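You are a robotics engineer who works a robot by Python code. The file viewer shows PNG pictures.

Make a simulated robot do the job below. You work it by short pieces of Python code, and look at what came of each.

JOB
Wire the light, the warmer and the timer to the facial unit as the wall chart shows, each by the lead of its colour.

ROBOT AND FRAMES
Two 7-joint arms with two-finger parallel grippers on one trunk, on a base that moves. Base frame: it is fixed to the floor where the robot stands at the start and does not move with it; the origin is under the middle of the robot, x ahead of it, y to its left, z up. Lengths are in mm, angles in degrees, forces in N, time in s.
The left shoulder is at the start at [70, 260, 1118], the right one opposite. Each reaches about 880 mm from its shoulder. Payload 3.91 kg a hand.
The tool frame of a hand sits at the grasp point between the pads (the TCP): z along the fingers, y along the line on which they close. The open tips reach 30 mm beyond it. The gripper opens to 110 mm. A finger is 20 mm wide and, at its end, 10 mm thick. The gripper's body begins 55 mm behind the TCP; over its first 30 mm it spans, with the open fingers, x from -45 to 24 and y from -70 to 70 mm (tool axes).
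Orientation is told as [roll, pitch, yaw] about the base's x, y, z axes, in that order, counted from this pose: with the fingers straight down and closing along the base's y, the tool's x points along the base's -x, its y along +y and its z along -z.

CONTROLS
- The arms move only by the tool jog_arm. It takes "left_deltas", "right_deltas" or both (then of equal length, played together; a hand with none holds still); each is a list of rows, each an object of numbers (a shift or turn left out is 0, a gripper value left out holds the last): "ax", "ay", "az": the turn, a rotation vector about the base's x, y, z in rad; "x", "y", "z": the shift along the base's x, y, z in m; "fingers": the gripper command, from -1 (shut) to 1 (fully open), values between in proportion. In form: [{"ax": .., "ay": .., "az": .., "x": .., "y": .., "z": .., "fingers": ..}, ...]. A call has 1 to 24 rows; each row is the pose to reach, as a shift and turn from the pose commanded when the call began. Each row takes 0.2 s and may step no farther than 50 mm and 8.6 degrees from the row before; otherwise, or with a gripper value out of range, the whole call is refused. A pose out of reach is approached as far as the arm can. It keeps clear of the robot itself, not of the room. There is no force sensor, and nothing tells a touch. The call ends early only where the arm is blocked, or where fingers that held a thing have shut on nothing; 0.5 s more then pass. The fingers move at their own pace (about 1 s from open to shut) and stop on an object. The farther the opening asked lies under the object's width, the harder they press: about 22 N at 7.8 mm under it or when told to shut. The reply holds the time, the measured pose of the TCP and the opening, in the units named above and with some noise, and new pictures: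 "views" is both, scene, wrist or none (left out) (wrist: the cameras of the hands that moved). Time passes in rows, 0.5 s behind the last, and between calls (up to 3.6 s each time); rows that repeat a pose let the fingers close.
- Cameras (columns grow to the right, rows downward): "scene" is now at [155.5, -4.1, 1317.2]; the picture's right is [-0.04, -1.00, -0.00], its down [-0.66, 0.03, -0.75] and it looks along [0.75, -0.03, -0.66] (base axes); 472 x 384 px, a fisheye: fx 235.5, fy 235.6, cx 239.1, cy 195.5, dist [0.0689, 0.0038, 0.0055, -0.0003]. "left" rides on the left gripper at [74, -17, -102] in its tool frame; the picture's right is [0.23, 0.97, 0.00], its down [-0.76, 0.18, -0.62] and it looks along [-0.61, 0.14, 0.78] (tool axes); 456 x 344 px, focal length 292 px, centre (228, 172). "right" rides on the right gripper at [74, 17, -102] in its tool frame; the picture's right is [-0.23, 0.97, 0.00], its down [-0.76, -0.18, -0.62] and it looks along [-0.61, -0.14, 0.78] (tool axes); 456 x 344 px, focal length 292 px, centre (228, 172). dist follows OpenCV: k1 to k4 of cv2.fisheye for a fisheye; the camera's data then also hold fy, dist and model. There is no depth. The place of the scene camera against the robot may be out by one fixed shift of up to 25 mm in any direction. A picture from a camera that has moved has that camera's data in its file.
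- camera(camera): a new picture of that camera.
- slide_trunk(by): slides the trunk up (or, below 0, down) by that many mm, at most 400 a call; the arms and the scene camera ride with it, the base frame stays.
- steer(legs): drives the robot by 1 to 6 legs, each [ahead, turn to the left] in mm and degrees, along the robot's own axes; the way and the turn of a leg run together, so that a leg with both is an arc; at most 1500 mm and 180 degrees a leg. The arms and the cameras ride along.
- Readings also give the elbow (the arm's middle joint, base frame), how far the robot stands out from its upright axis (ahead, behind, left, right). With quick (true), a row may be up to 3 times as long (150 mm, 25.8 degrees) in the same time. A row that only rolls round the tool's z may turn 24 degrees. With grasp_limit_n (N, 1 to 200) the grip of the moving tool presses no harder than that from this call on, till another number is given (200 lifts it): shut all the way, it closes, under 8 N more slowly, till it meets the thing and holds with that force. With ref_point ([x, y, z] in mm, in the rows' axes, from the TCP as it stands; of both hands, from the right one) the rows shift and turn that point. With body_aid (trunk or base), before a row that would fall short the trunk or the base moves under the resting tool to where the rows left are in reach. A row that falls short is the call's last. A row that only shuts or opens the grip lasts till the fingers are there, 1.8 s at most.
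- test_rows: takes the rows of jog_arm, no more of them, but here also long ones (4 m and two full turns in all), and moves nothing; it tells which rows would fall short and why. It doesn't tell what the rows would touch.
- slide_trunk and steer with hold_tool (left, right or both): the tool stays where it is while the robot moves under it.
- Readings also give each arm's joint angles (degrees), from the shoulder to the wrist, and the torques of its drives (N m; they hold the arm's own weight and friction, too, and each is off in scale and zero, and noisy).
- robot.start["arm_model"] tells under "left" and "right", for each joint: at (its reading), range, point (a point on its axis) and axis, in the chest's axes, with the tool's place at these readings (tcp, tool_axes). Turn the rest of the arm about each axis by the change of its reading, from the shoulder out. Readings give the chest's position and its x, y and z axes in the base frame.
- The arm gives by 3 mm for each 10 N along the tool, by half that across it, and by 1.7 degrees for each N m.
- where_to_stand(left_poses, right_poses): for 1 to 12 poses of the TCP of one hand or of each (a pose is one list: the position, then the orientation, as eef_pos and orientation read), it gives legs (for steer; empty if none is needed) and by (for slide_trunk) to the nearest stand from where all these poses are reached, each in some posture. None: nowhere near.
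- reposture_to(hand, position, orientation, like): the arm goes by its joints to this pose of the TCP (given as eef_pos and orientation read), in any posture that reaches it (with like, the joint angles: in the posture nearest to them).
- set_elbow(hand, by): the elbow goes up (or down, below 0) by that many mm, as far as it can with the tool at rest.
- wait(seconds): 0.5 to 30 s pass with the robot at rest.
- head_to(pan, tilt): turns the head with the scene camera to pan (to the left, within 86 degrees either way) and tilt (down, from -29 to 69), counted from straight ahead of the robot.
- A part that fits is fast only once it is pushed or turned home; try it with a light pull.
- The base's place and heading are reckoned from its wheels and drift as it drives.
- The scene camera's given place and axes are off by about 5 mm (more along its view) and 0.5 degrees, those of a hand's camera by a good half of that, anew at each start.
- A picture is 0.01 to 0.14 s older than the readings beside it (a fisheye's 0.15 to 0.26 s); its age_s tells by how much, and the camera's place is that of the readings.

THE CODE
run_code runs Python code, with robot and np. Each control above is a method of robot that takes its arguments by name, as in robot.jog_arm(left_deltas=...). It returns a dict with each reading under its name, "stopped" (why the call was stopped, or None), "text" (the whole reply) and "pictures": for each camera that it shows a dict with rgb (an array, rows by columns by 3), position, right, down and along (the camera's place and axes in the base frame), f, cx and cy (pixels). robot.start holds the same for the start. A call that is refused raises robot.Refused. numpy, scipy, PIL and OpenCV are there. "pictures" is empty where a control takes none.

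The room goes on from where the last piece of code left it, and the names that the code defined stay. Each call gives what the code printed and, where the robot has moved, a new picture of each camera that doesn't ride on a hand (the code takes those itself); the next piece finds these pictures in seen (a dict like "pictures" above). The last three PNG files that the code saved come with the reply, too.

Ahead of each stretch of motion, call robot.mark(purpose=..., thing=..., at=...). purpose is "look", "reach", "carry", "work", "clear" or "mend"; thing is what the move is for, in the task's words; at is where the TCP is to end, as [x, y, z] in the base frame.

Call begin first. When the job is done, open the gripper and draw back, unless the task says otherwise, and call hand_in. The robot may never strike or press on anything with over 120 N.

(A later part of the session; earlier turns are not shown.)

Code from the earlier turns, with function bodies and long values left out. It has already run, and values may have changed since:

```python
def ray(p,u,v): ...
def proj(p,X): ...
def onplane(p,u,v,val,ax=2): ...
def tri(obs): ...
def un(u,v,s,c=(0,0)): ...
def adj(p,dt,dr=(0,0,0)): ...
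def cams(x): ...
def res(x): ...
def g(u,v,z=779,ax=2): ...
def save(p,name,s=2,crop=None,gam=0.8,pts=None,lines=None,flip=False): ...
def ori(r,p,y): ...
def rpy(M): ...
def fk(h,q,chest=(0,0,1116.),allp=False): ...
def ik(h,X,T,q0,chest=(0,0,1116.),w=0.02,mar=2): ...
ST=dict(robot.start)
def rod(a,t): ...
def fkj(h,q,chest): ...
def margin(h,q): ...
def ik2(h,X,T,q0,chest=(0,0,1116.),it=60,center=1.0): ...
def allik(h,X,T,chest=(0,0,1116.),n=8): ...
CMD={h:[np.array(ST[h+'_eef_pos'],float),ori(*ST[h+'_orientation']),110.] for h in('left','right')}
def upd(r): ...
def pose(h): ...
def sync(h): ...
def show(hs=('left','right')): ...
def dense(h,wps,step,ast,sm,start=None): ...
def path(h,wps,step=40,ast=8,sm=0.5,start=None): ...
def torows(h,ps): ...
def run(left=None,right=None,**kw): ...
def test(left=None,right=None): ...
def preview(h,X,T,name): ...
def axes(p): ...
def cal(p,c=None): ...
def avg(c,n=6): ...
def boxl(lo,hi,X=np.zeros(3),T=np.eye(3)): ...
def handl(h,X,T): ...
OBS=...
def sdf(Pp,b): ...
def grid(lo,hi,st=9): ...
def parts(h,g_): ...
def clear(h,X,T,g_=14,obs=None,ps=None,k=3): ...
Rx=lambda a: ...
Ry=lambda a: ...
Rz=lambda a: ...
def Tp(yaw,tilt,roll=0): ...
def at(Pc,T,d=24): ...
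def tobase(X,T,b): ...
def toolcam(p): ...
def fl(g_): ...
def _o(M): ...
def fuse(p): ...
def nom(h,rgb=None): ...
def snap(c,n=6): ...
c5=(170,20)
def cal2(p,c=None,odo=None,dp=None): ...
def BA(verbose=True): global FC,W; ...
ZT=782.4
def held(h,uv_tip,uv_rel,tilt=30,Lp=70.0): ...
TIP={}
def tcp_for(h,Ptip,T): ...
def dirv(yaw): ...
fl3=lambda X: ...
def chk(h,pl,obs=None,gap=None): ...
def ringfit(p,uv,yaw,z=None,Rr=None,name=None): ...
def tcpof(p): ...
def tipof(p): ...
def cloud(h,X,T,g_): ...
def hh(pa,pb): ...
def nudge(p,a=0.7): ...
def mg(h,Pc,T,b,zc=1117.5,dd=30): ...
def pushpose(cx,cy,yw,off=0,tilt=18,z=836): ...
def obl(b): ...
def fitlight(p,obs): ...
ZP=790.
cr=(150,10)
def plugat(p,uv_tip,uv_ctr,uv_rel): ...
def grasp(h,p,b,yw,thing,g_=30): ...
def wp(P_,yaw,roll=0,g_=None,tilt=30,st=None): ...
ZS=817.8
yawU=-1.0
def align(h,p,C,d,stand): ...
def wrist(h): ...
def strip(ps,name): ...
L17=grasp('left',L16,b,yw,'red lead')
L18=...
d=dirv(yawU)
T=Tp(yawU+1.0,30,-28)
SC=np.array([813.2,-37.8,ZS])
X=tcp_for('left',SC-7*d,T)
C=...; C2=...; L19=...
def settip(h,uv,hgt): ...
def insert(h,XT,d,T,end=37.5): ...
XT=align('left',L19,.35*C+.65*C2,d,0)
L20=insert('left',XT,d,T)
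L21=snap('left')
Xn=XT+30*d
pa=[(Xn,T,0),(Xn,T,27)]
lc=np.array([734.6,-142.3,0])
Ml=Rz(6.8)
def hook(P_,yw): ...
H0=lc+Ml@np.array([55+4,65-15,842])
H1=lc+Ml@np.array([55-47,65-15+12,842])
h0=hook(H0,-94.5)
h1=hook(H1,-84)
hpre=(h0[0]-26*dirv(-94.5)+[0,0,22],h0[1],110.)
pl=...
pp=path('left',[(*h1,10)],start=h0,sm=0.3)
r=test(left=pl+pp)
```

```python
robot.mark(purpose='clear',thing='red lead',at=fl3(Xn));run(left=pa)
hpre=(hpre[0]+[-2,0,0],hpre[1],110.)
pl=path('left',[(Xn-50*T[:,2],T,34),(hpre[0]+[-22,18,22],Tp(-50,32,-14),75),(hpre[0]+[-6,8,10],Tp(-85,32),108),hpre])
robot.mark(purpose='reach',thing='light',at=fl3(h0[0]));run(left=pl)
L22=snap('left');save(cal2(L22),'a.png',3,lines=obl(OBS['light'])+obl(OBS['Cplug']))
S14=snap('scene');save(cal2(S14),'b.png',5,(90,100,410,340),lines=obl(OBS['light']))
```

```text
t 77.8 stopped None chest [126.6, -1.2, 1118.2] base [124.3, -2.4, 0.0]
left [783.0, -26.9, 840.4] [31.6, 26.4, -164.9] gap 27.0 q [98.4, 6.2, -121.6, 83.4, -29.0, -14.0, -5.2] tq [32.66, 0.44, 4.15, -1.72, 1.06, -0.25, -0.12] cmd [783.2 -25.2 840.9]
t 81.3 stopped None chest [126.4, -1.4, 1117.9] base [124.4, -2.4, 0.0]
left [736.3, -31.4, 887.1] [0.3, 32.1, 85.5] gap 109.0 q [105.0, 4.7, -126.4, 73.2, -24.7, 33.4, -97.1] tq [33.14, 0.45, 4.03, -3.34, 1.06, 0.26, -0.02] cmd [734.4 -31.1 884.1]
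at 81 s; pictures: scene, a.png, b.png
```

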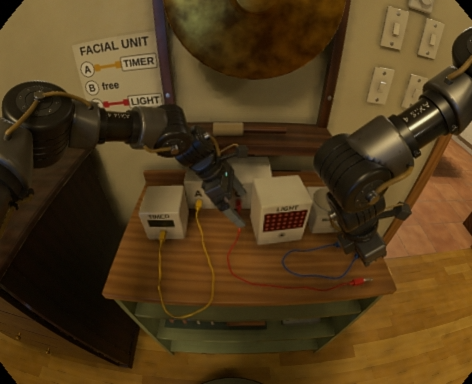

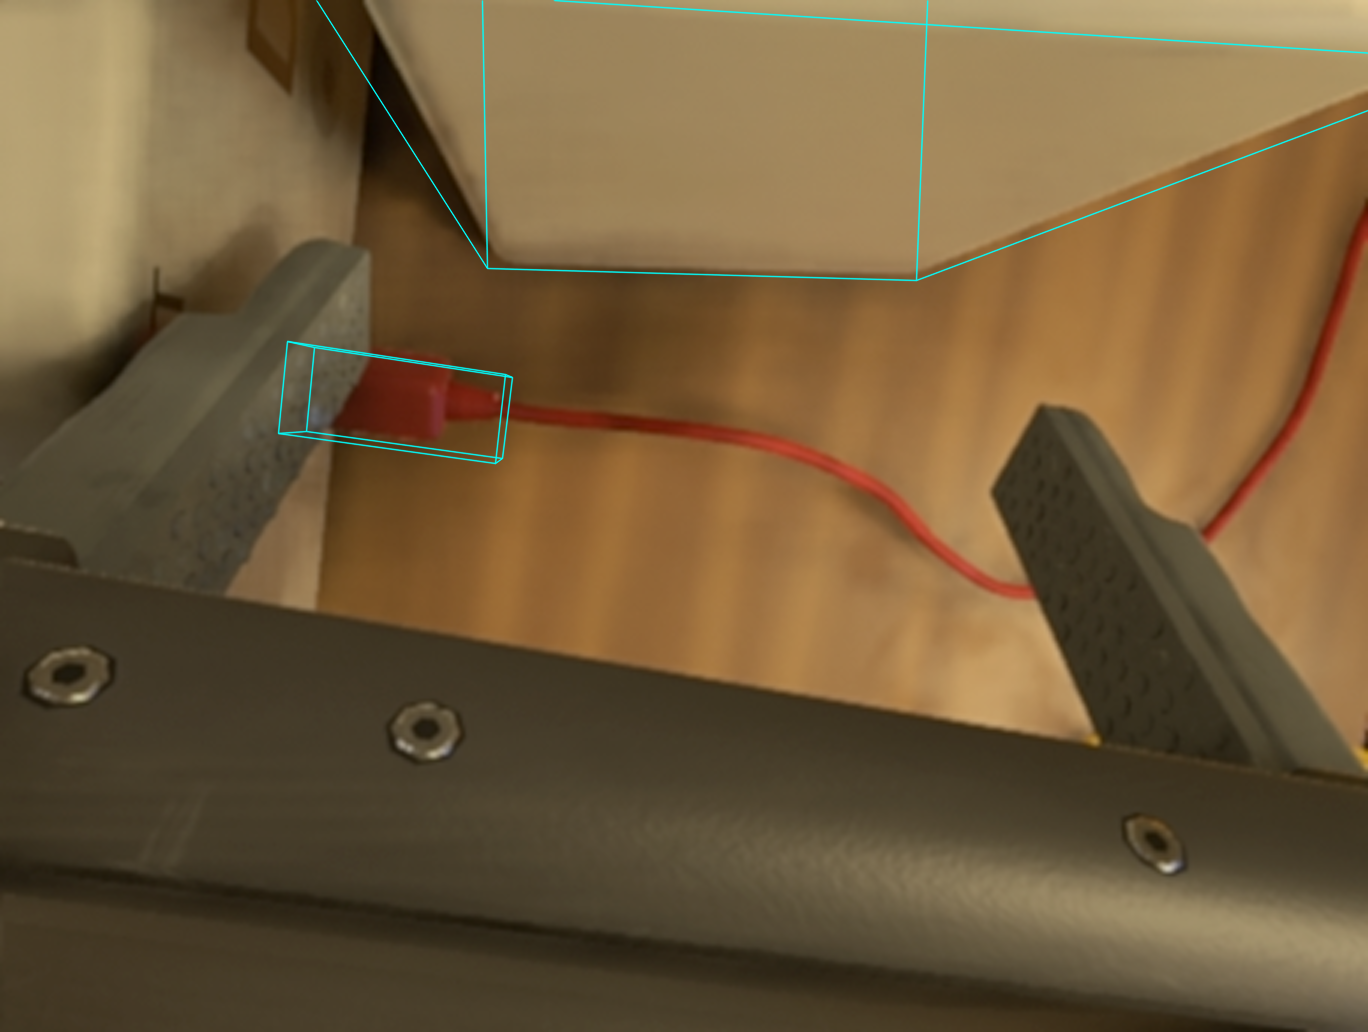

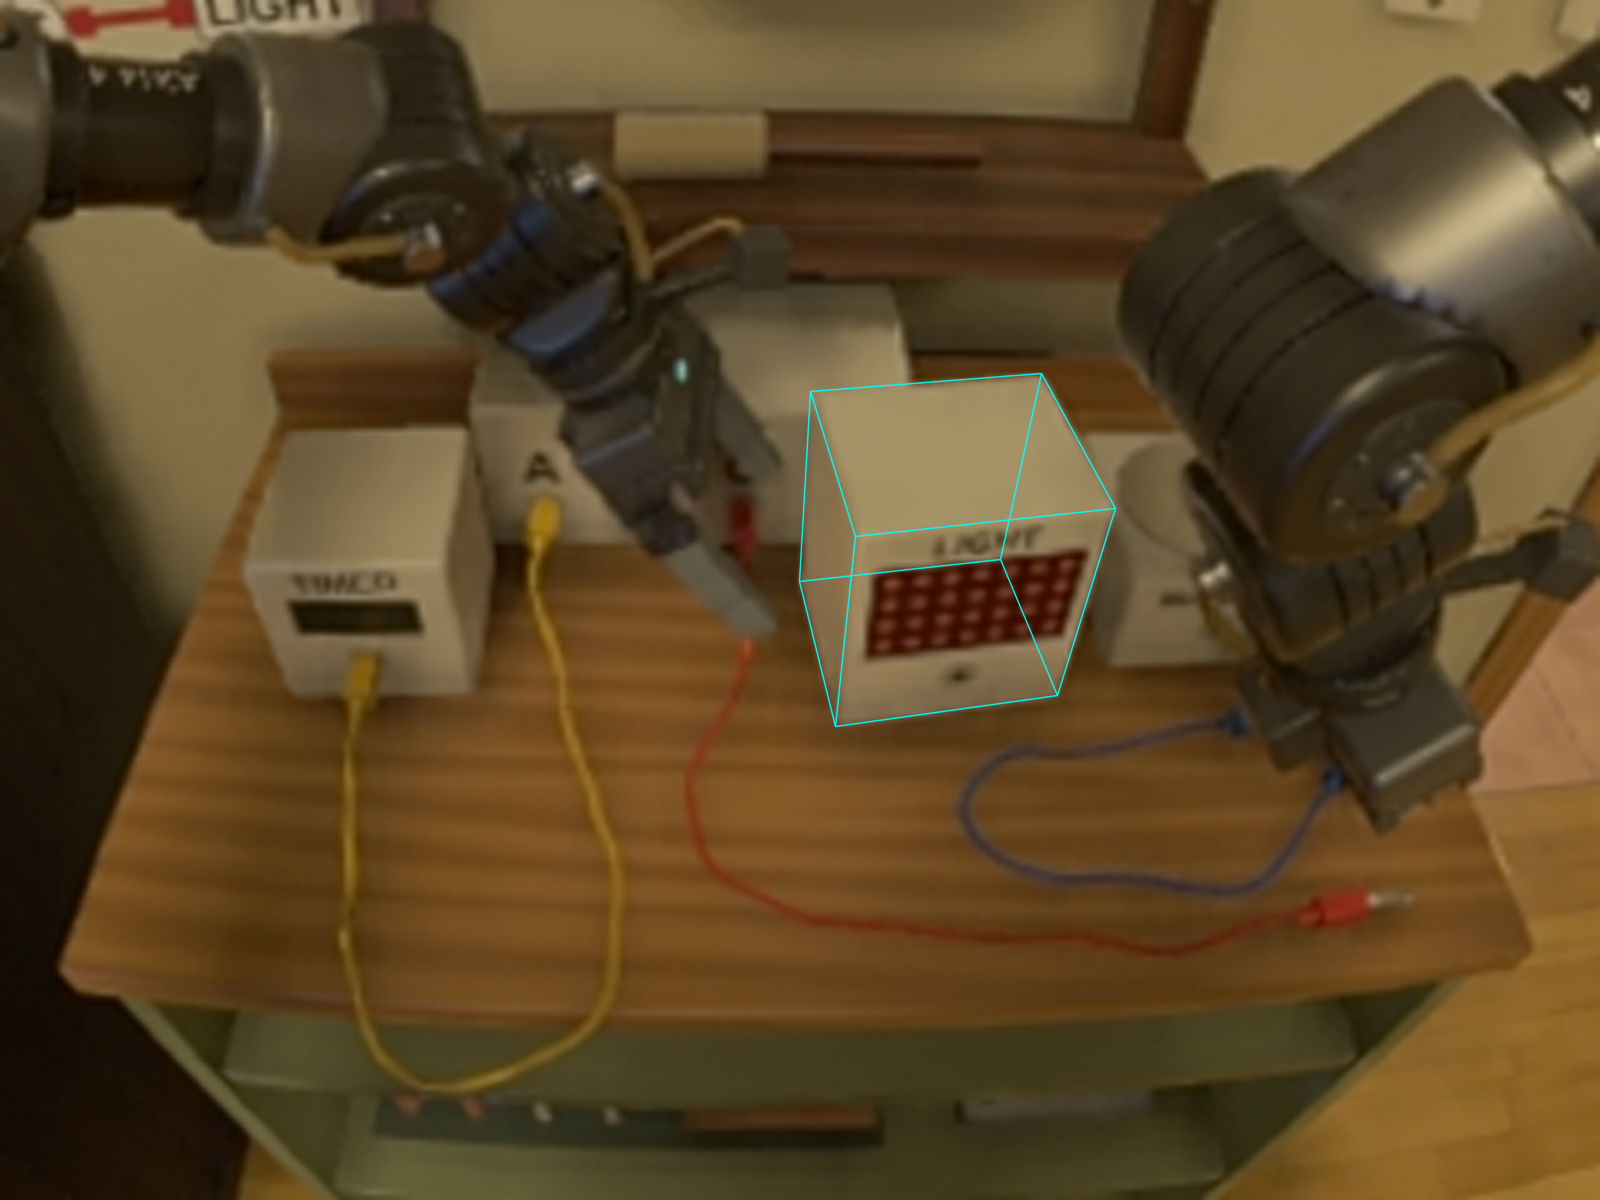

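```python
nudge(L22,0.7)
H0=lc+Ml@np.array([55+3,65-17,840]);H1=lc+Ml@np.array([55-52,65-17+12,840])
h0=hook(H0,-94.5);h1=hook(H1,-85)
pl=path('left',[(*h0,15),(*h1,10)],sm=0.25)
robot.mark(purpose='work',thing='light',at=fl3(h1[0]));run(left=pl)
L23=snap('left');save(cal2(L23),'a.png',3)
S15=snap('scene');save(cal2(S15),'b.png',8,(190,150,390,300))
```

```text
offset [ 2.2 -0.7  2.2] [-0.1  0.3 -0.1]
t 83.8 stopped None chest [126.9, -0.3, 1118.3] base [124.4, -2.4, 0.0]
left [676.5, -59.4, 861.1] [-0.6, 31.7, 95.6] gap 110.1 q [103.9, 5.9, -121.7, 90.4, -27.3, 10.8, -82.9] tq [27.14, -3.22, 5.3, 2.02, 1.73, 1.73, -0.29] cmd [673.6 -62.9 860.1]
at 84 s; pictures: scene, a.png, b.png
```

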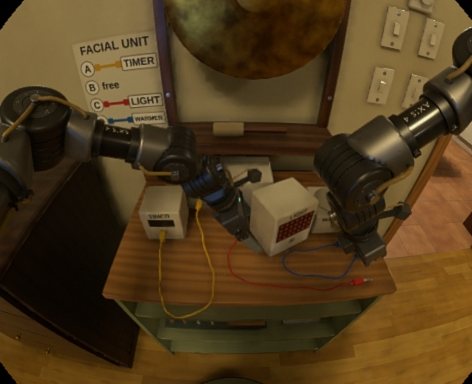

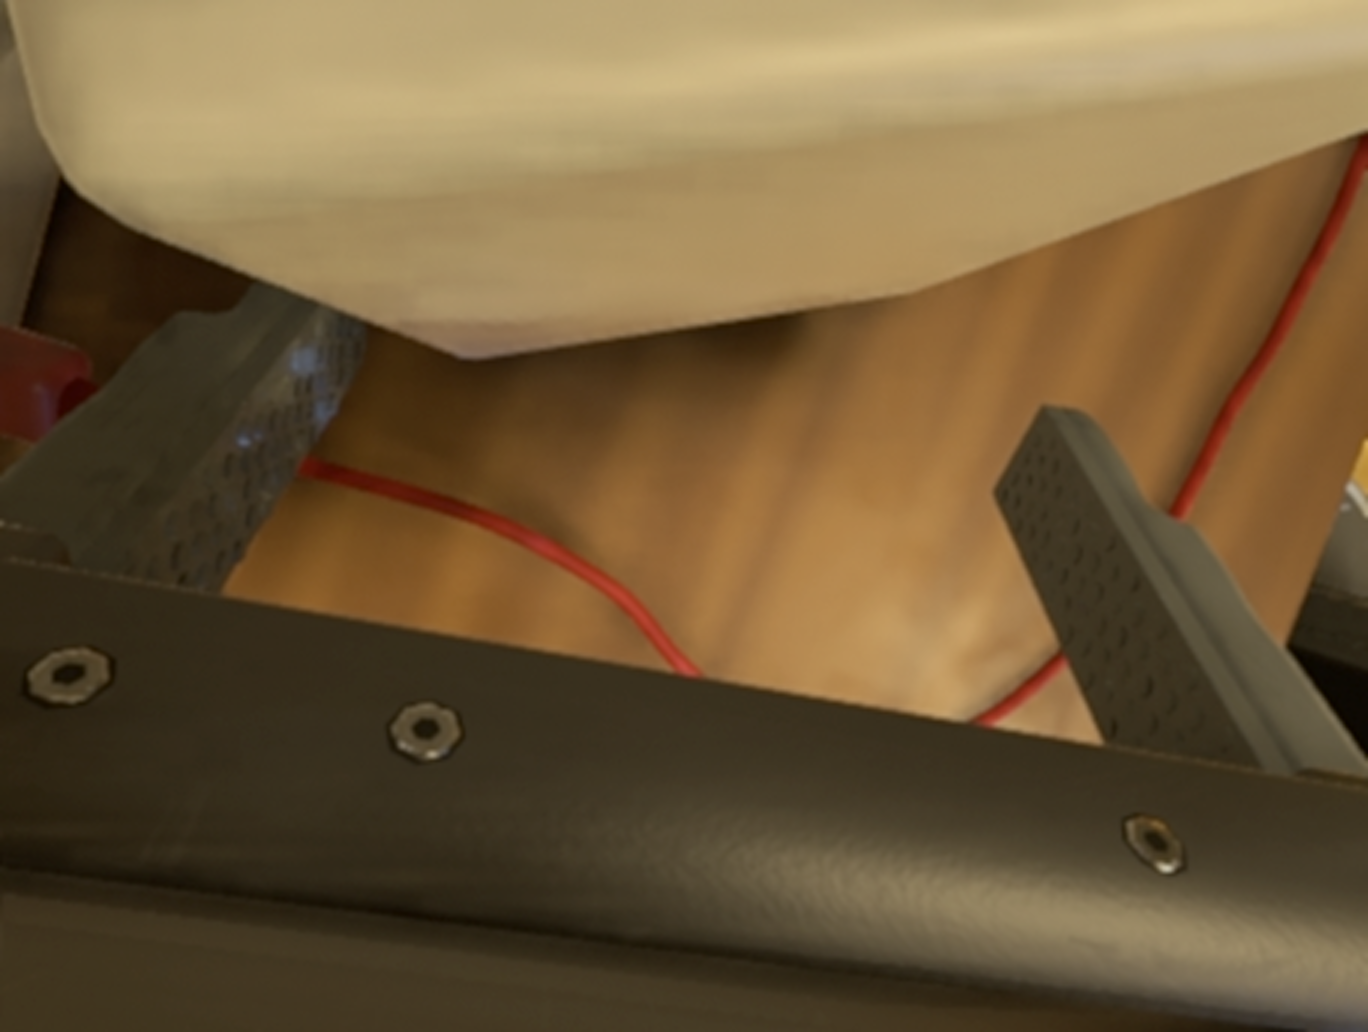

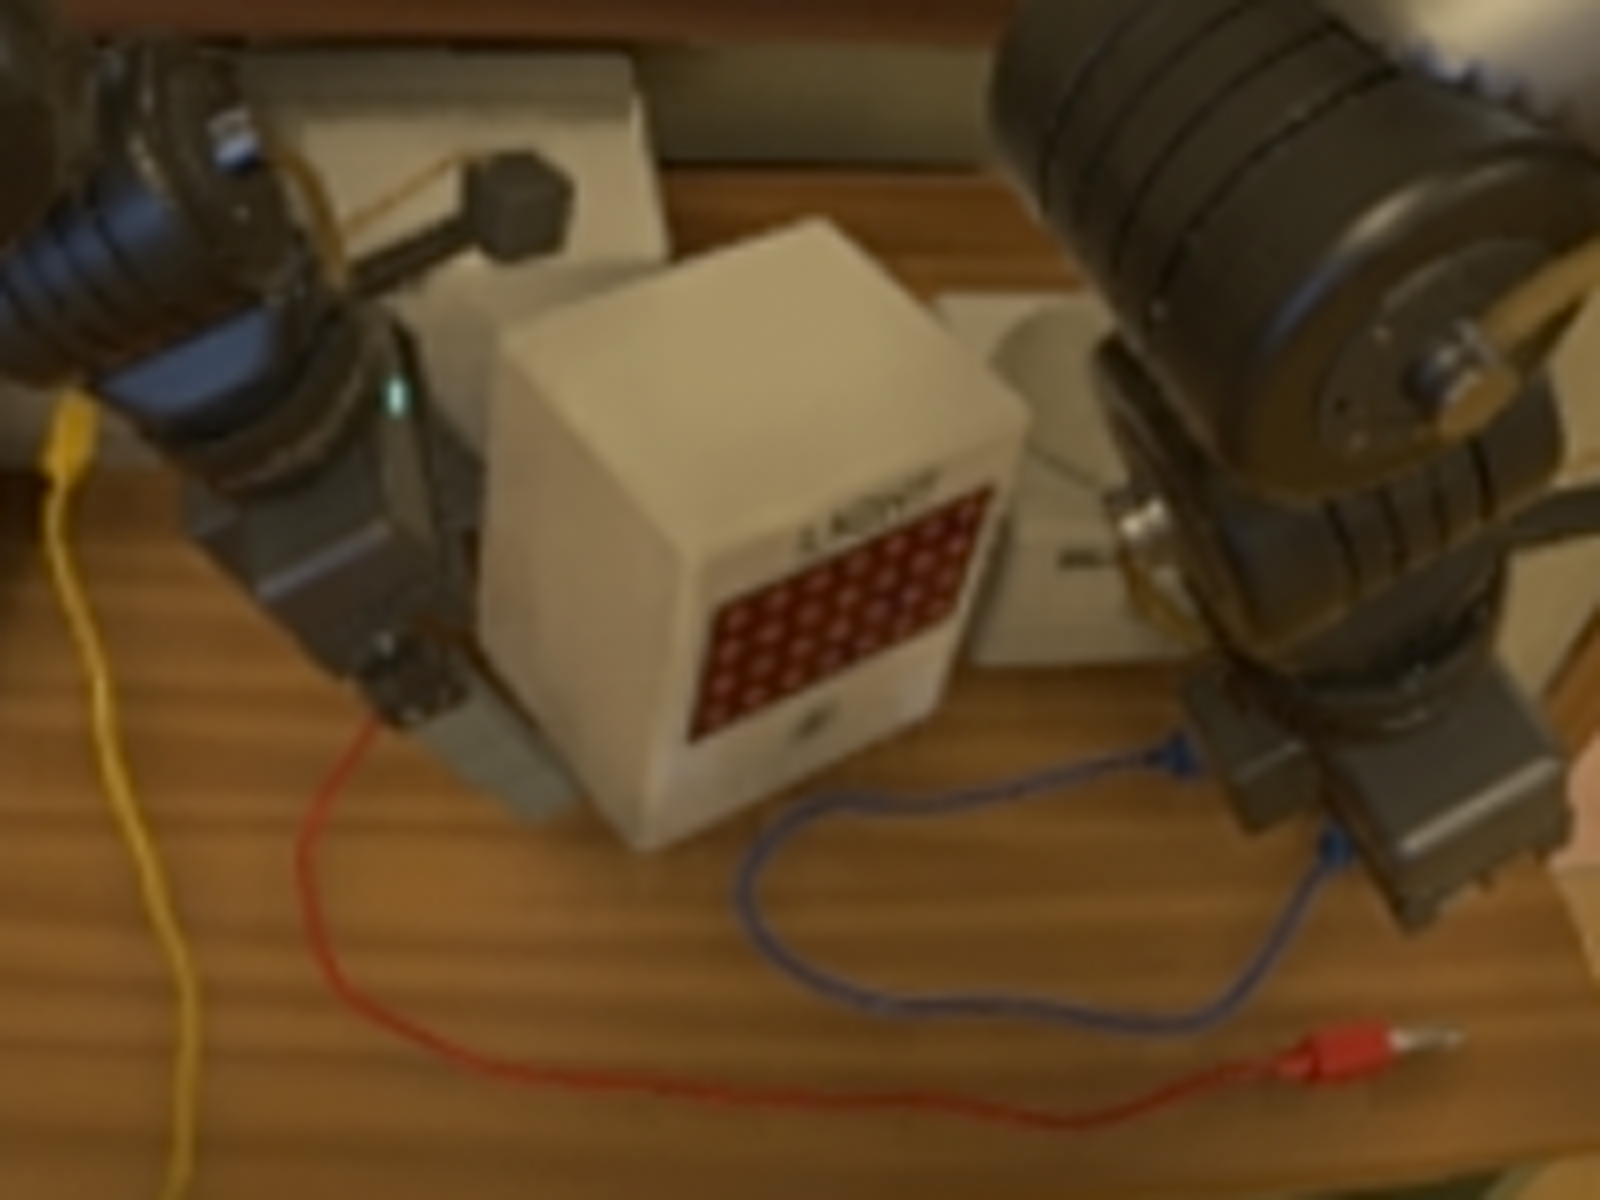

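```python
cc=(190,150)
xl=fitlight(S15,[((-55,0,ZS),un(813,724,8,cc)),((-53.5,-63.5,ZT+1),un(938,712,8,cc)),((-53.5,63.5,ZT+1),un(645,857,8,cc)),((53.5,-63.5,927),un(819,214,8,cc)),((-53.5,-63.5,927),un(1029,410,8,cc)),((53.5,63.5,927),un(498,338,8,cc)),((53.5,63.5,ZT+1),un(481,635,8,cc))])
c=cal2(L23);a=onplane(c,*un(472,361,3),ZT+1.5);b=onplane(c,*un(910,293,3),ZT+1.5);yw=np.degrees(np.arctan2(*(a-b)[1::-1]));print(a,b,yw,(a+b)/2-63.5*Rz(yw)[:,1])
OBS['light']=[xl[0],xl[1],110,130,ZT,929,xl[2]]
SL=np.r_[xl[:2],ZS]-55*dirv(xl[2]);print(SL)
for ro in(0,10,20):
  Tl=Tp(xl[2],30,ro);Xl=at(SL-15*dirv(xl[2]),Tl,30)
  print(ro,clear('right',Xl,Tl,27,k=4),mg('right',SL-55*dirv(xl[2]),Tl,(125,-2,0)))
  for y_,t_,tip in[(-70,30,(722,-135)),(-85,30,(722,-135)),(-85,35,(725,-130))]:
    Ts=Tp(y_,t_);Xs=at([*tip,933],Ts,30);print('  ',y_,t_,hh((Xs,Ts,24),(Xl,Tl,0)),clear('left',Xs,Ts,24,k=3),mg('left',[*tip,933],Ts,(125,-2,0)))
```

```text
light [ 708.7 -148.2   26.8] [ 0.3 -0.5 -0.5 -0.8 -0.3 -0.3  0.   1.1  0.4  0.5  0.1 -0.  -0.2  0.3]
[724.  -66.4 783.9] [ 634.8 -111.8  783.9] 27.020889070491737 [ 708.2 -145.7  783.9]
[ 659.6 -173.   817.8]
0 [(6, 'fing', 'light'), (29, 'cam', 'light'), (30, 'fing', 'table'), (37, 'body', 'light')] 10
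   -70 30 40 [(-1, 'fing', 'light'), (53, 'body', 'shelf'), (65, 'body', 'light')] 20
   -85 30 44 [(-1, 'fing', 'light'), (44, 'body', 'shelf'), (63, 'body', 'light')] 19
   -85 35 52 [(-2, 'fing', 'light'), (42, 'body', 'shelf'), (59, 'body', 'light')] 24
10 [(6, 'fing', 'light'), (23, 'cam', 'light'), (26, 'fing', 'table'), (37, 'body', 'light')] 13
   -70 30 53 [(-1, 'fing', 'light'), (53, 'body', 'shelf'), (65, 'body', 'light')] 20
   -85 30 59 [(-1, 'fing', 'light'), (44, 'body', 'shelf'), (63, 'body', 'light')] 19
   -85 35 65 [(-2, 'fing', 'light'), (42, 'body', 'shelf'), (59, 'body', 'light')] 24
20 [(6, 'fing', 'light'), (16, 'cam', 'light'), (23, 'fing', 'table'), (37, 'body', 'light')] 17
   -70 30 70 [(-1, 'fing', 'light'), (53, 'body', 'shelf'), (65, 'body', 'light')] 20
   -85 30 74 [(-1, 'fing', 'light'), (44, 'body', 'shelf'), (63, 'body', 'light')] 19
   -85 35 80 [(-2, 'fing', 'light'), (42, 'body', 'shelf'), (59, 'body', 'light')] 24
at 84 s; pictures: none, as the robot has not moved
```

```python
OBS['light']=[708.5,-146.7,110,130,ZT,929,27]
X0,T0,_=CMD['left']
Ts=Tp(-72,30);Xs=at([713,-147,929+5],Ts,30)
pl=path('left',[(X0+[9,10,12],T0,110,15),(X0+[14,22,70],T0,90),(Xs+[-14,62,28],Ts,45),(Xs+[0,4,16],Ts,26),(Xs+[0,0,3],Ts,24,12),(Xs+[0,0,-4],Ts,24,6)])
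pg=wp((537.3,-335,ZP+24),-88,g_=30)
pr=path('right',[pg],step=20)
chk('left',pl[1:-4]);print(min(hh(a,pr[min(i,len(pr)-1)]) for i,a in enumerate(pl)));r=test(left=pl,right=pr)
if 'every row' in r['text']:
    robot.mark(purpose='reach',thing='red lead',at=fl3(pg[0]-[0,0,24]))
    run(left=pl,right=pr)
    R17=snap('right');save(R17,'a.png',8,(150,10,290,180));L24=snap('left');save(cal2(L24),'b.png',2,lines=obl(OBS['light']));print(tcpof(L24)[0])
```

```text
left clearance [(3, 'fing', 'light', 0), (5, 'fing', 'light', 2), (5, 'fing', 'light', 3), (6, 'fing', 'light', 1)] 6
82
every row is in reach
t 86.2 stopped None chest [125.2, 0.1, 1117.0] base [124.4, -2.4, 0.0]
left [710.0, -130.9, 959.9] [-0.2, 30.5, 107.8] gap 25.3 q [112.4, -5.0, -116.2, 77.1, -35.5, 18.8, -66.8] tq [19.6, 0.53, 0.47, 0.15, -0.13, 0.63, -0.17] cmd [ 708.4 -132.7  956. ]
right [536.8, -318.8, 839.3] [0.1, 30.1, 92.0] gap 29.9 q [113.0, 15.8, -139.1, 127.9, -73.2, -0.2, 99.3] tq [13.65, -0.47, 3.58, 0.24, -0.87, 0.14, 0.06] cmd [ 536.8 -320.   840. ]
[ 710.2 -131.5  959.7]
at 86 s; pictures: scene, a.png, b.png
```

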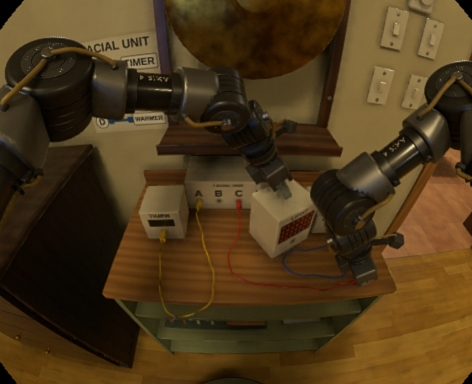

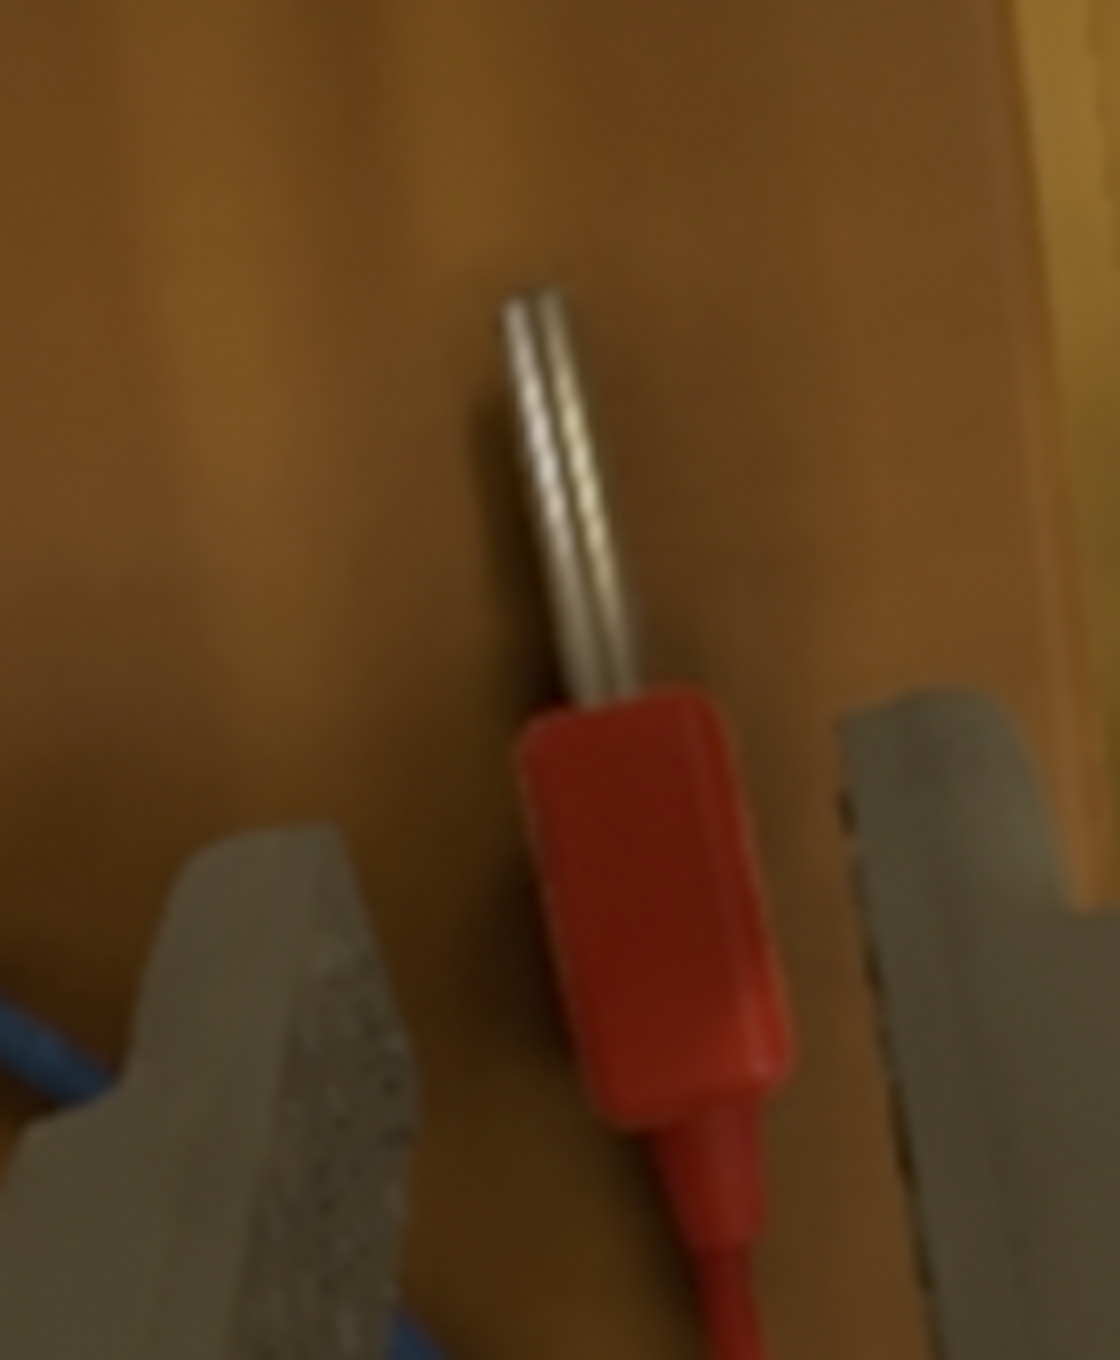

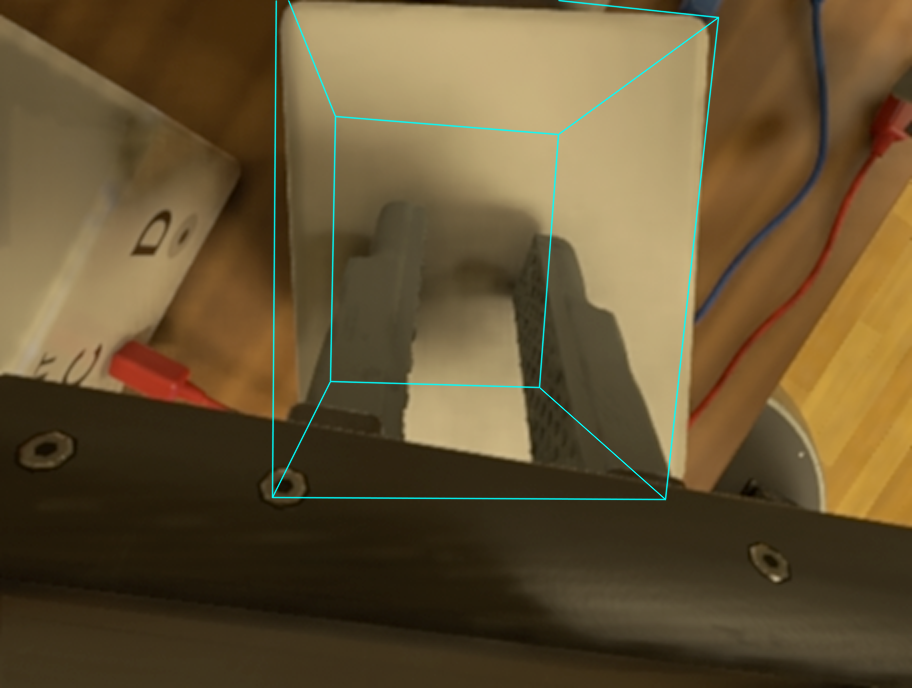

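```python
c=cal2(L24);q=[onplane(c,*un(*uv,2),926) for uv in[(282,35),(299,385),(709,50),(686,470),(310,1),(680,16)]]
e=q[1]-q[0]+q[3]-q[2];yL=np.degrees(np.arctan2(-e[0],e[1]));M=Rz(yL);ql=np.array(q)@M;print(yL,ql)
ctr=M@[ql[:4,0].mean(),ql[4:,1].mean()+65,0];print(ctr)
OBS['light']=[ctr[0],ctr[1],110,130,ZT,929,yL]
SD=onplane(c,*un(184,236,2),ZS);print('D',SD)
b,yw=plugat(R17,un(535,285,8,cr),un(654,908,8,cr),un(725,1250,8,cr))
R18=grasp('right',R17,b,yw,'red lead');save(R18,'a.png',8,(150,10,290,180))
```

```text
30.416595627426368 [[ 587.6 -540.2  926. ]
 [ 587.6 -453.3  926. ]
 [ 478.2 -539.9  926. ]
 [ 478.2 -424.4  926. ]
 [ 580.6 -548.1  926. ]
 [ 486.6 -548.   926. ]]
[ 704.1 -146.7    0. ]
D [811.5 -98.6 817.8]
plug [ 537.1 -334.1  790. ] yaw -87.9 len 70.4 tip 44.5
offset [ 0.1  0.4 -0.9] [-0.2  0.1 -0. ]
t 88.3 stopped None chest [125.0, 0.4, 1116.9] base [124.4, -2.4, 0.0]
right [536.9, -321.0, 815.3] [0.1, 29.9, 92.4] gap 14.2 q [109.6, 15.9, -139.9, 126.2, -72.7, -3.4, 98.8] tq [13.9, -0.06, 2.75, 0.21, -0.79, -0.17, 0.06] cmd [ 536.6 -320.1  816. ]
at 88 s; pictures: scene, a.png
```

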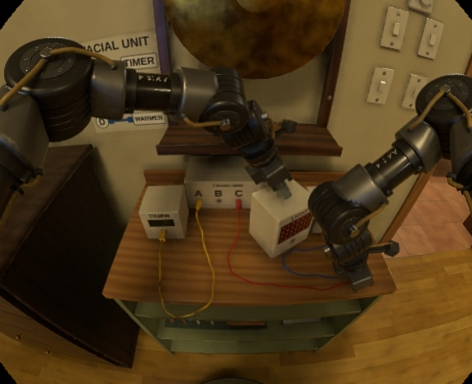

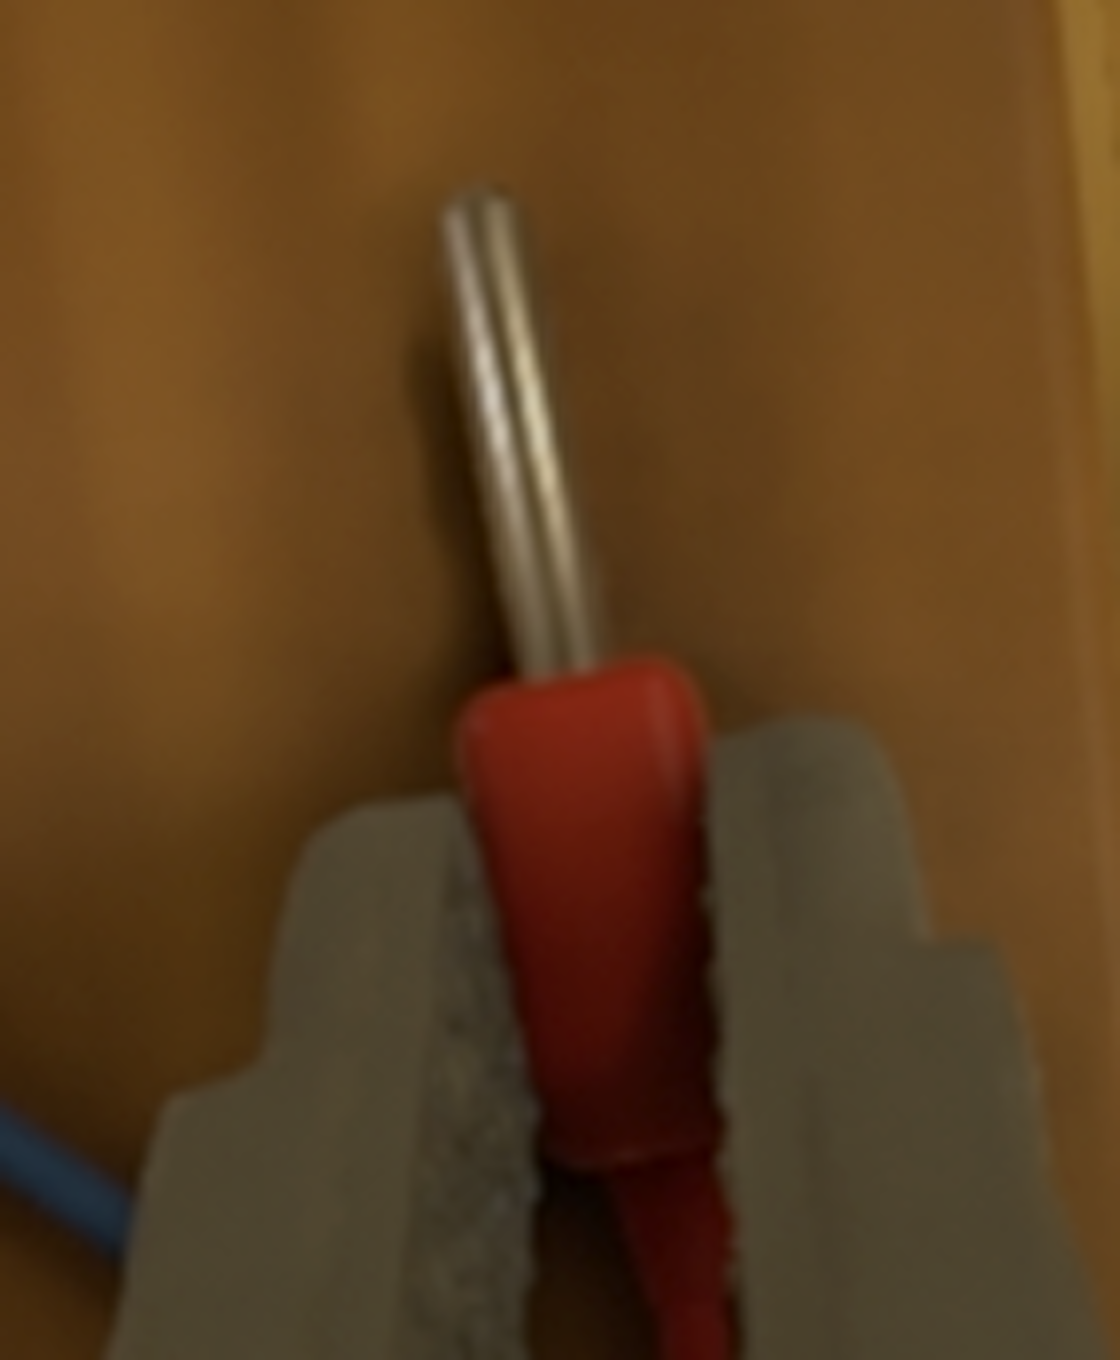

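```python
TIP['right']=held('right',un(481,187,8,cr),un(694,1300,8,cr));print(tipof(R18))
d=dirv(yL);T=Tp(yL-0.7,30,6);SL=np.r_[ctr[:2],ZS]-55*d
X=tcp_for('right',SL-7*d,T)
pr=path('right',[wp((545,-330,825),-80),wp((585,-270,850),-25,6),(X-12*d+[0,0,3],T,0,25),(X,T,0,12)])
chk('right',pr);print(min(hh(CMD['left'],p) for p in pr),hh(CMD['left'],(X+40*d,T,0)));r=test(right=pr)
if 'every row' in r['text']:
    robot.mark(purpose='carry',thing='red lead',at=fl3(X))
    run(right=pr);R19=snap('right');save(cal2(R19),'a.png',10,(150,0,270,110),pts=[SL,tipof(R19)])
    C=ringfit(R19,proj(cal2(R19),SL),yL,z=ZS);C2=ringfit(R19,proj(cal2(R19),C),yL,Rr=10.78);print(tipof(R19))
```

```text
tip [37.9  0.5 51.3] rel [-22.7   0.   16.3] height over finger tip centre 0.5, ahead 43.5
[ 538.9 -380.   790. ]
right clearance [(42, 'fing', 'light', 17), (44, 'cam', 'light', 17), (44, 'fing', 'light', 16), (46, 'cam', 'light', 16)] 18
67 31
every row is in reach
t 92.2 stopped None chest [125.2, 0.2, 1117.2] base [124.4, -2.4, 0.0]
right [602.5, -208.5, 842.5] [-6.7, 29.8, -153.5] gap 14.2 q [100.8, 46.5, -117.1, 130.2, -45.4, -25.1, -44.6] tq [12.68, -0.92, 6.36, 0.89, 0.73, -0.44, 0.04] cmd [ 600.9 -209.   843.2]
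ring [ 657.4 -175.9  817.8] R 10.90 n 90 med res 0.05 px [209.5  20.4]
ring [ 657.  -176.5  819.5] R 10.78 n 90 med res 0.08 px [209.5  20.4]
[ 652.1 -177.5  817.2]
at 92 s; pictures: scene, a.png
```

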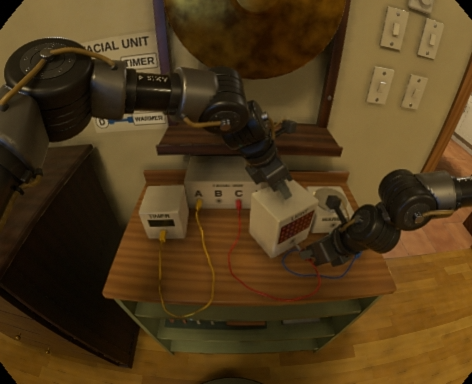

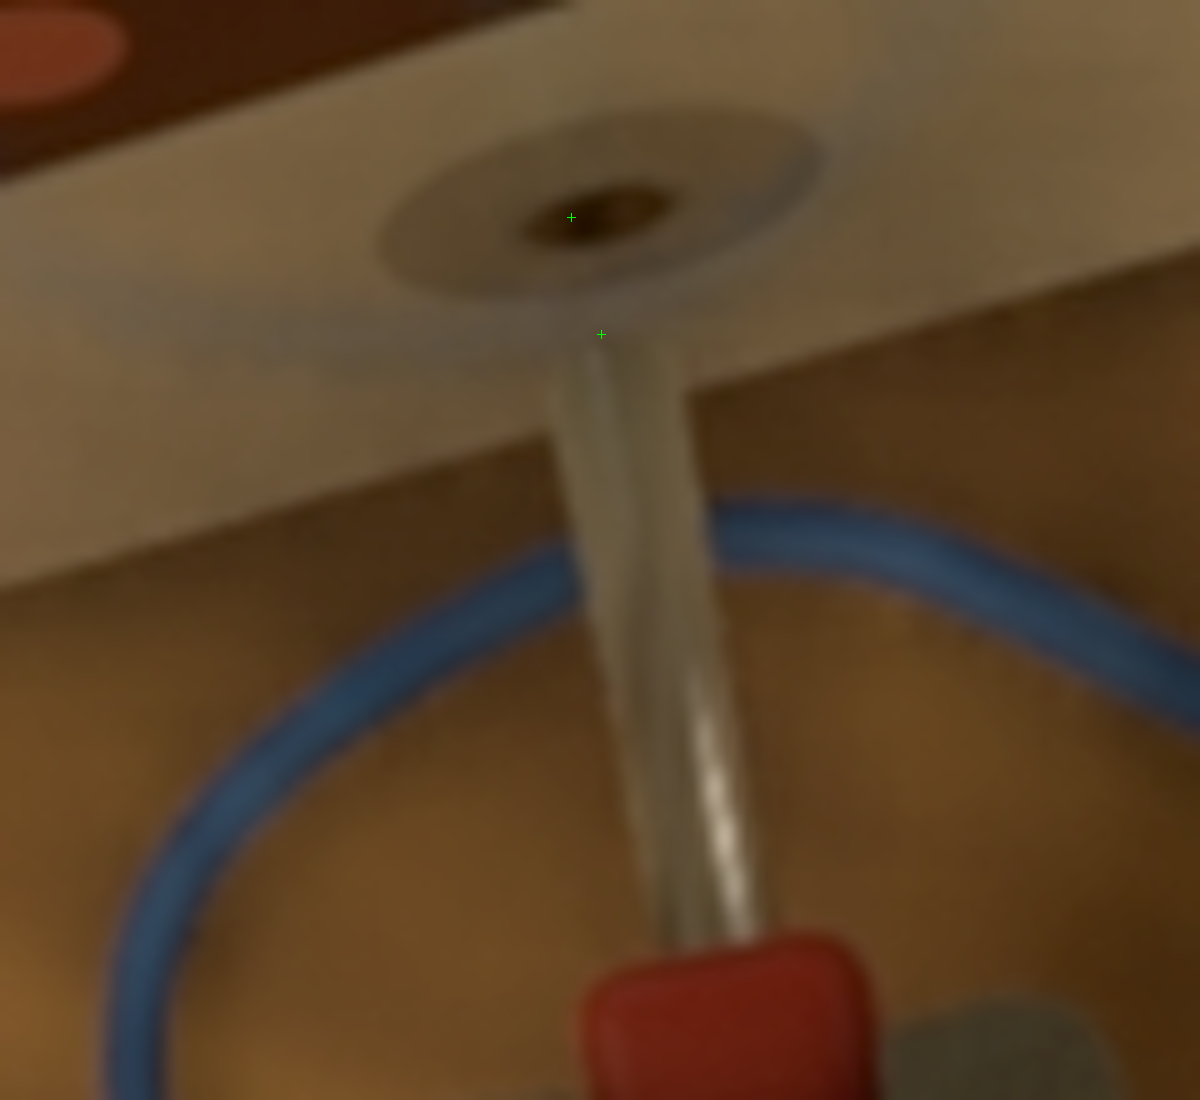

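```python
c=cal2(R19);a=onplane(c,*un(0,590,10,(150,0)),ZT+2);b=onplane(c,*un(1199,247,10,(150,0)),ZT+2);print('face yaw',np.degrees(np.arctan2(-(a-b)[0],(a-b)[1])))
XT=align('right',R19,.5*C+.5*C2,d,0)
robot.mark(purpose='work',thing='red lead into the light',at=fl3(XT+29*d))
R20=insert('right',XT,d,T,38);save(cal2(R20),'a.png',8,(140,20,290,170),pts=[C]);print(tipof(R20),(tipof(R20)-C)@d)
L25=snap('left');save(L25,'b.png',2)
```

```text
face yaw 30.11931533419522
err [5.1 1.3 1.4]
t 93.3 stopped None chest [125.2, 0.2, 1117.1] base [124.4, -2.4, 0.0]
right [611.1, -204.4, 844.2] [-6.6, 29.3, -153.3] gap 14.2 q [101.0, 45.3, -116.6, 128.0, -45.7, -23.3, -44.7] tq [13.97, -0.83, 8.31, -0.24, 0.91, -1.5, 0.07] cmd [ 612.9 -203.7  844.6]
wrist torque change 1.08
[ 661.2 -173.4  818. ] 4.527640125565943
at 93 s; pictures: scene, a.png, b.png
```

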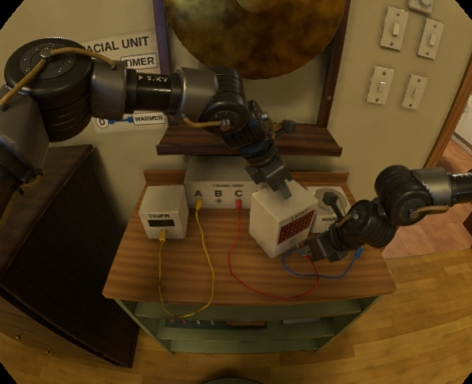

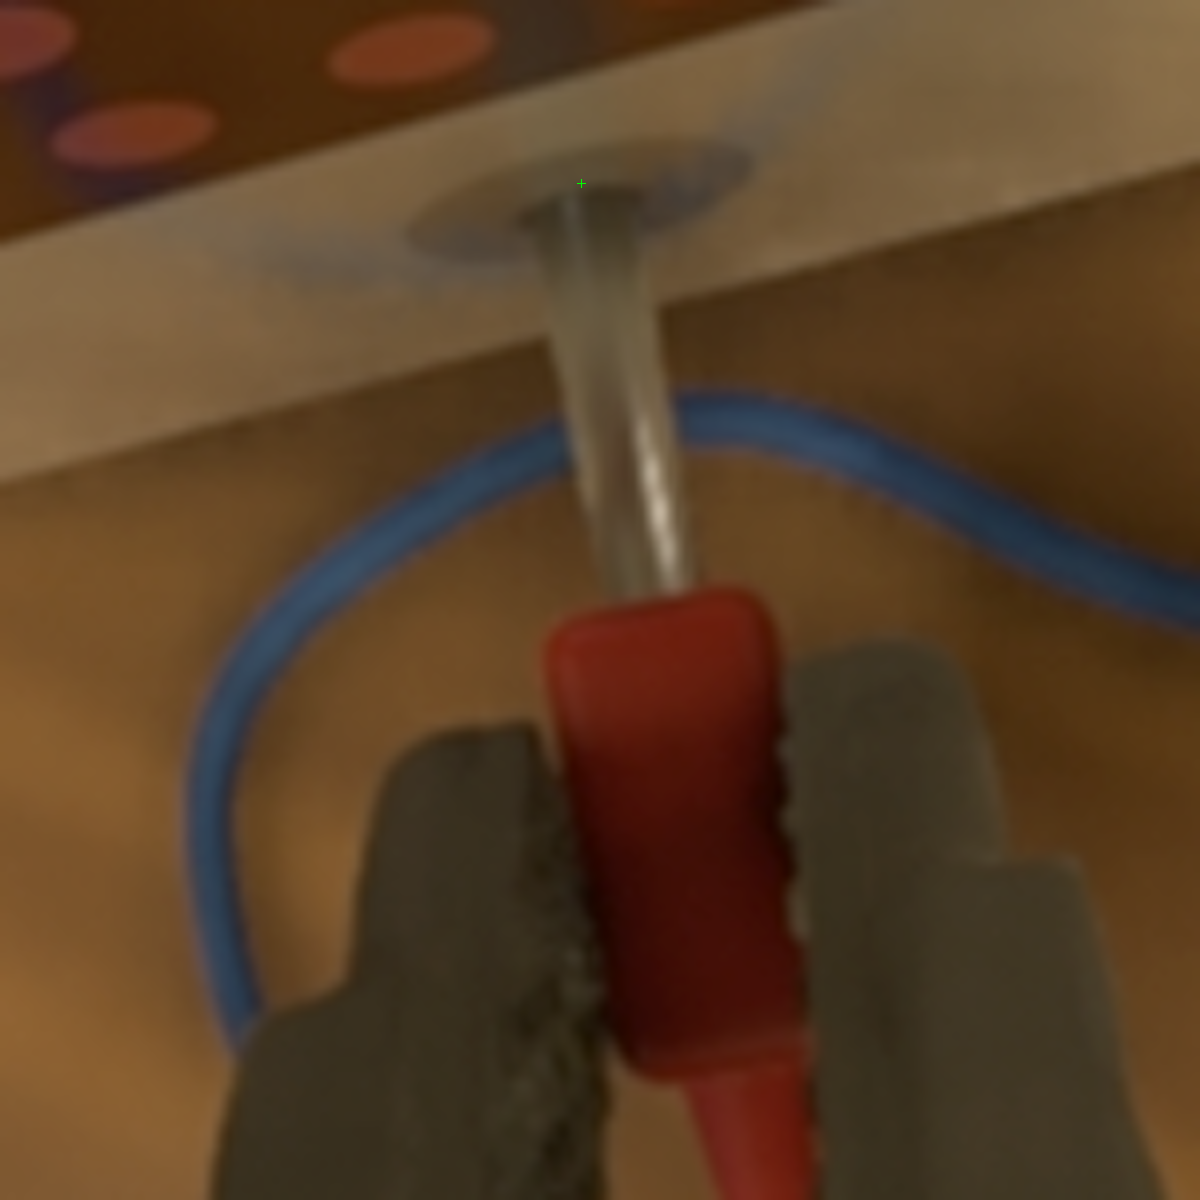

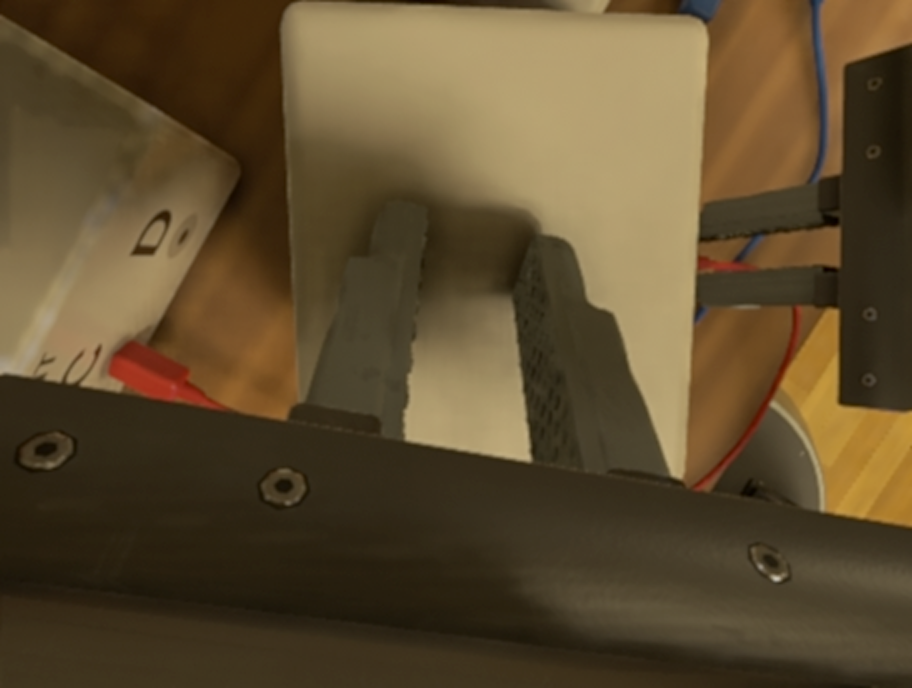

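```python
def force(h,tq0,Pt):
    b=ST['robot x, y, heading'];M=Rz(b[2]);x,t,ps,ax=fkj(h,np.array(ST[h+'_joint angles']),np.zeros(3))
    ps=ps@M.T+ST['chest position'];ax=ax@M.T
    J=np.cross(ax,(Pt-ps)/1000);w=1/np.array([.7,.4,.5,.4,.1,.1,.04])
    F=np.linalg.lstsq(J*w[:,None],(np.array(ST[h+'_joint torques'])-tq0)*w,rcond=None)[0]
    return F,np.sqrt(np.diag(np.linalg.inv((J*w[:,None]).T@(J*w[:,None]))))
F,sd=force('right',np.array([12.68,-0.92,6.36,0.89,0.73,-0.44,0.04]),C);print('force by the hand (along, left, up)',F@Rz(yL),sd)
ringfit(R20,un(581,200,8,(140,20)),yL,Rr=10.78);print(tipof(R20))
```

```text
force by the hand (along, left, up) [ 2.5 -2.4  2.1] [0.9 0.7 1.4]
ring [ 656.1 -176.5  818.8] R 10.78 n 84 med res 0.05 px [212.  45.]
[ 661.2 -173.4  818. ]
at 93 s; pictures: none, as the robot has not moved
```

```python
XT=XT+0.6*Rz(yL)[:,1]+[0,0,-0.7]
tq0=np.array([12.68,-0.92,6.36,0.89,0.73,-0.44,0.04])
run(right=[(XT+s_*d,T,0) for s_ in(10,15)])
F,_=force('right',tq0,C);print(F@Rz(yL))
if (F@d)<9:
    run(right=[(XT+s_*d,T,0) for s_ in(22,28,33,37.5)]);print(force('right',tq0,C)[0]@Rz(yL))
R21=snap('right');save(cal2(R21),'a.png',8,(140,20,290,170),pts=[C]);print(tipof(R21),(tipof(R21)-C)@d)
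```

```text
t 94.0 stopped None chest [125.0, -0.0, 1117.2] base [124.4, -2.4, 0.0]
right [617.3, -199.9, 844.1] [-6.7, 29.4, -153.6] gap 14.2 q [100.8, 44.4, -116.3, 126.9, -45.8, -23.1, -44.4] tq [13.96, -1.69, 8.52, -0.21, 1.31, -1.03, -0.1] cmd [ 618.6 -199.6  843.9]
[ 3.4 -0.   0.9]
t 95.1 stopped None chest [122.8, -2.4, 1117.7] base [124.4, -2.4, 0.0]
right [632.5, -191.9, 844.3] [-6.5, 29.1, -153.3] gap 14.2 q [100.4, 42.1, -115.4, 123.2, -45.9, -21.2, -45.0] tq [15.62, -2.27, 10.89, -2.51, 2.45, -2.71, 0.0] cmd [ 638.  -188.2  843.9]
[12.6 -2.4  0.4]
[ 682.6 -161.3  818.4] 29.12665000364808
at 95 s; pictures: scene, a.png
```

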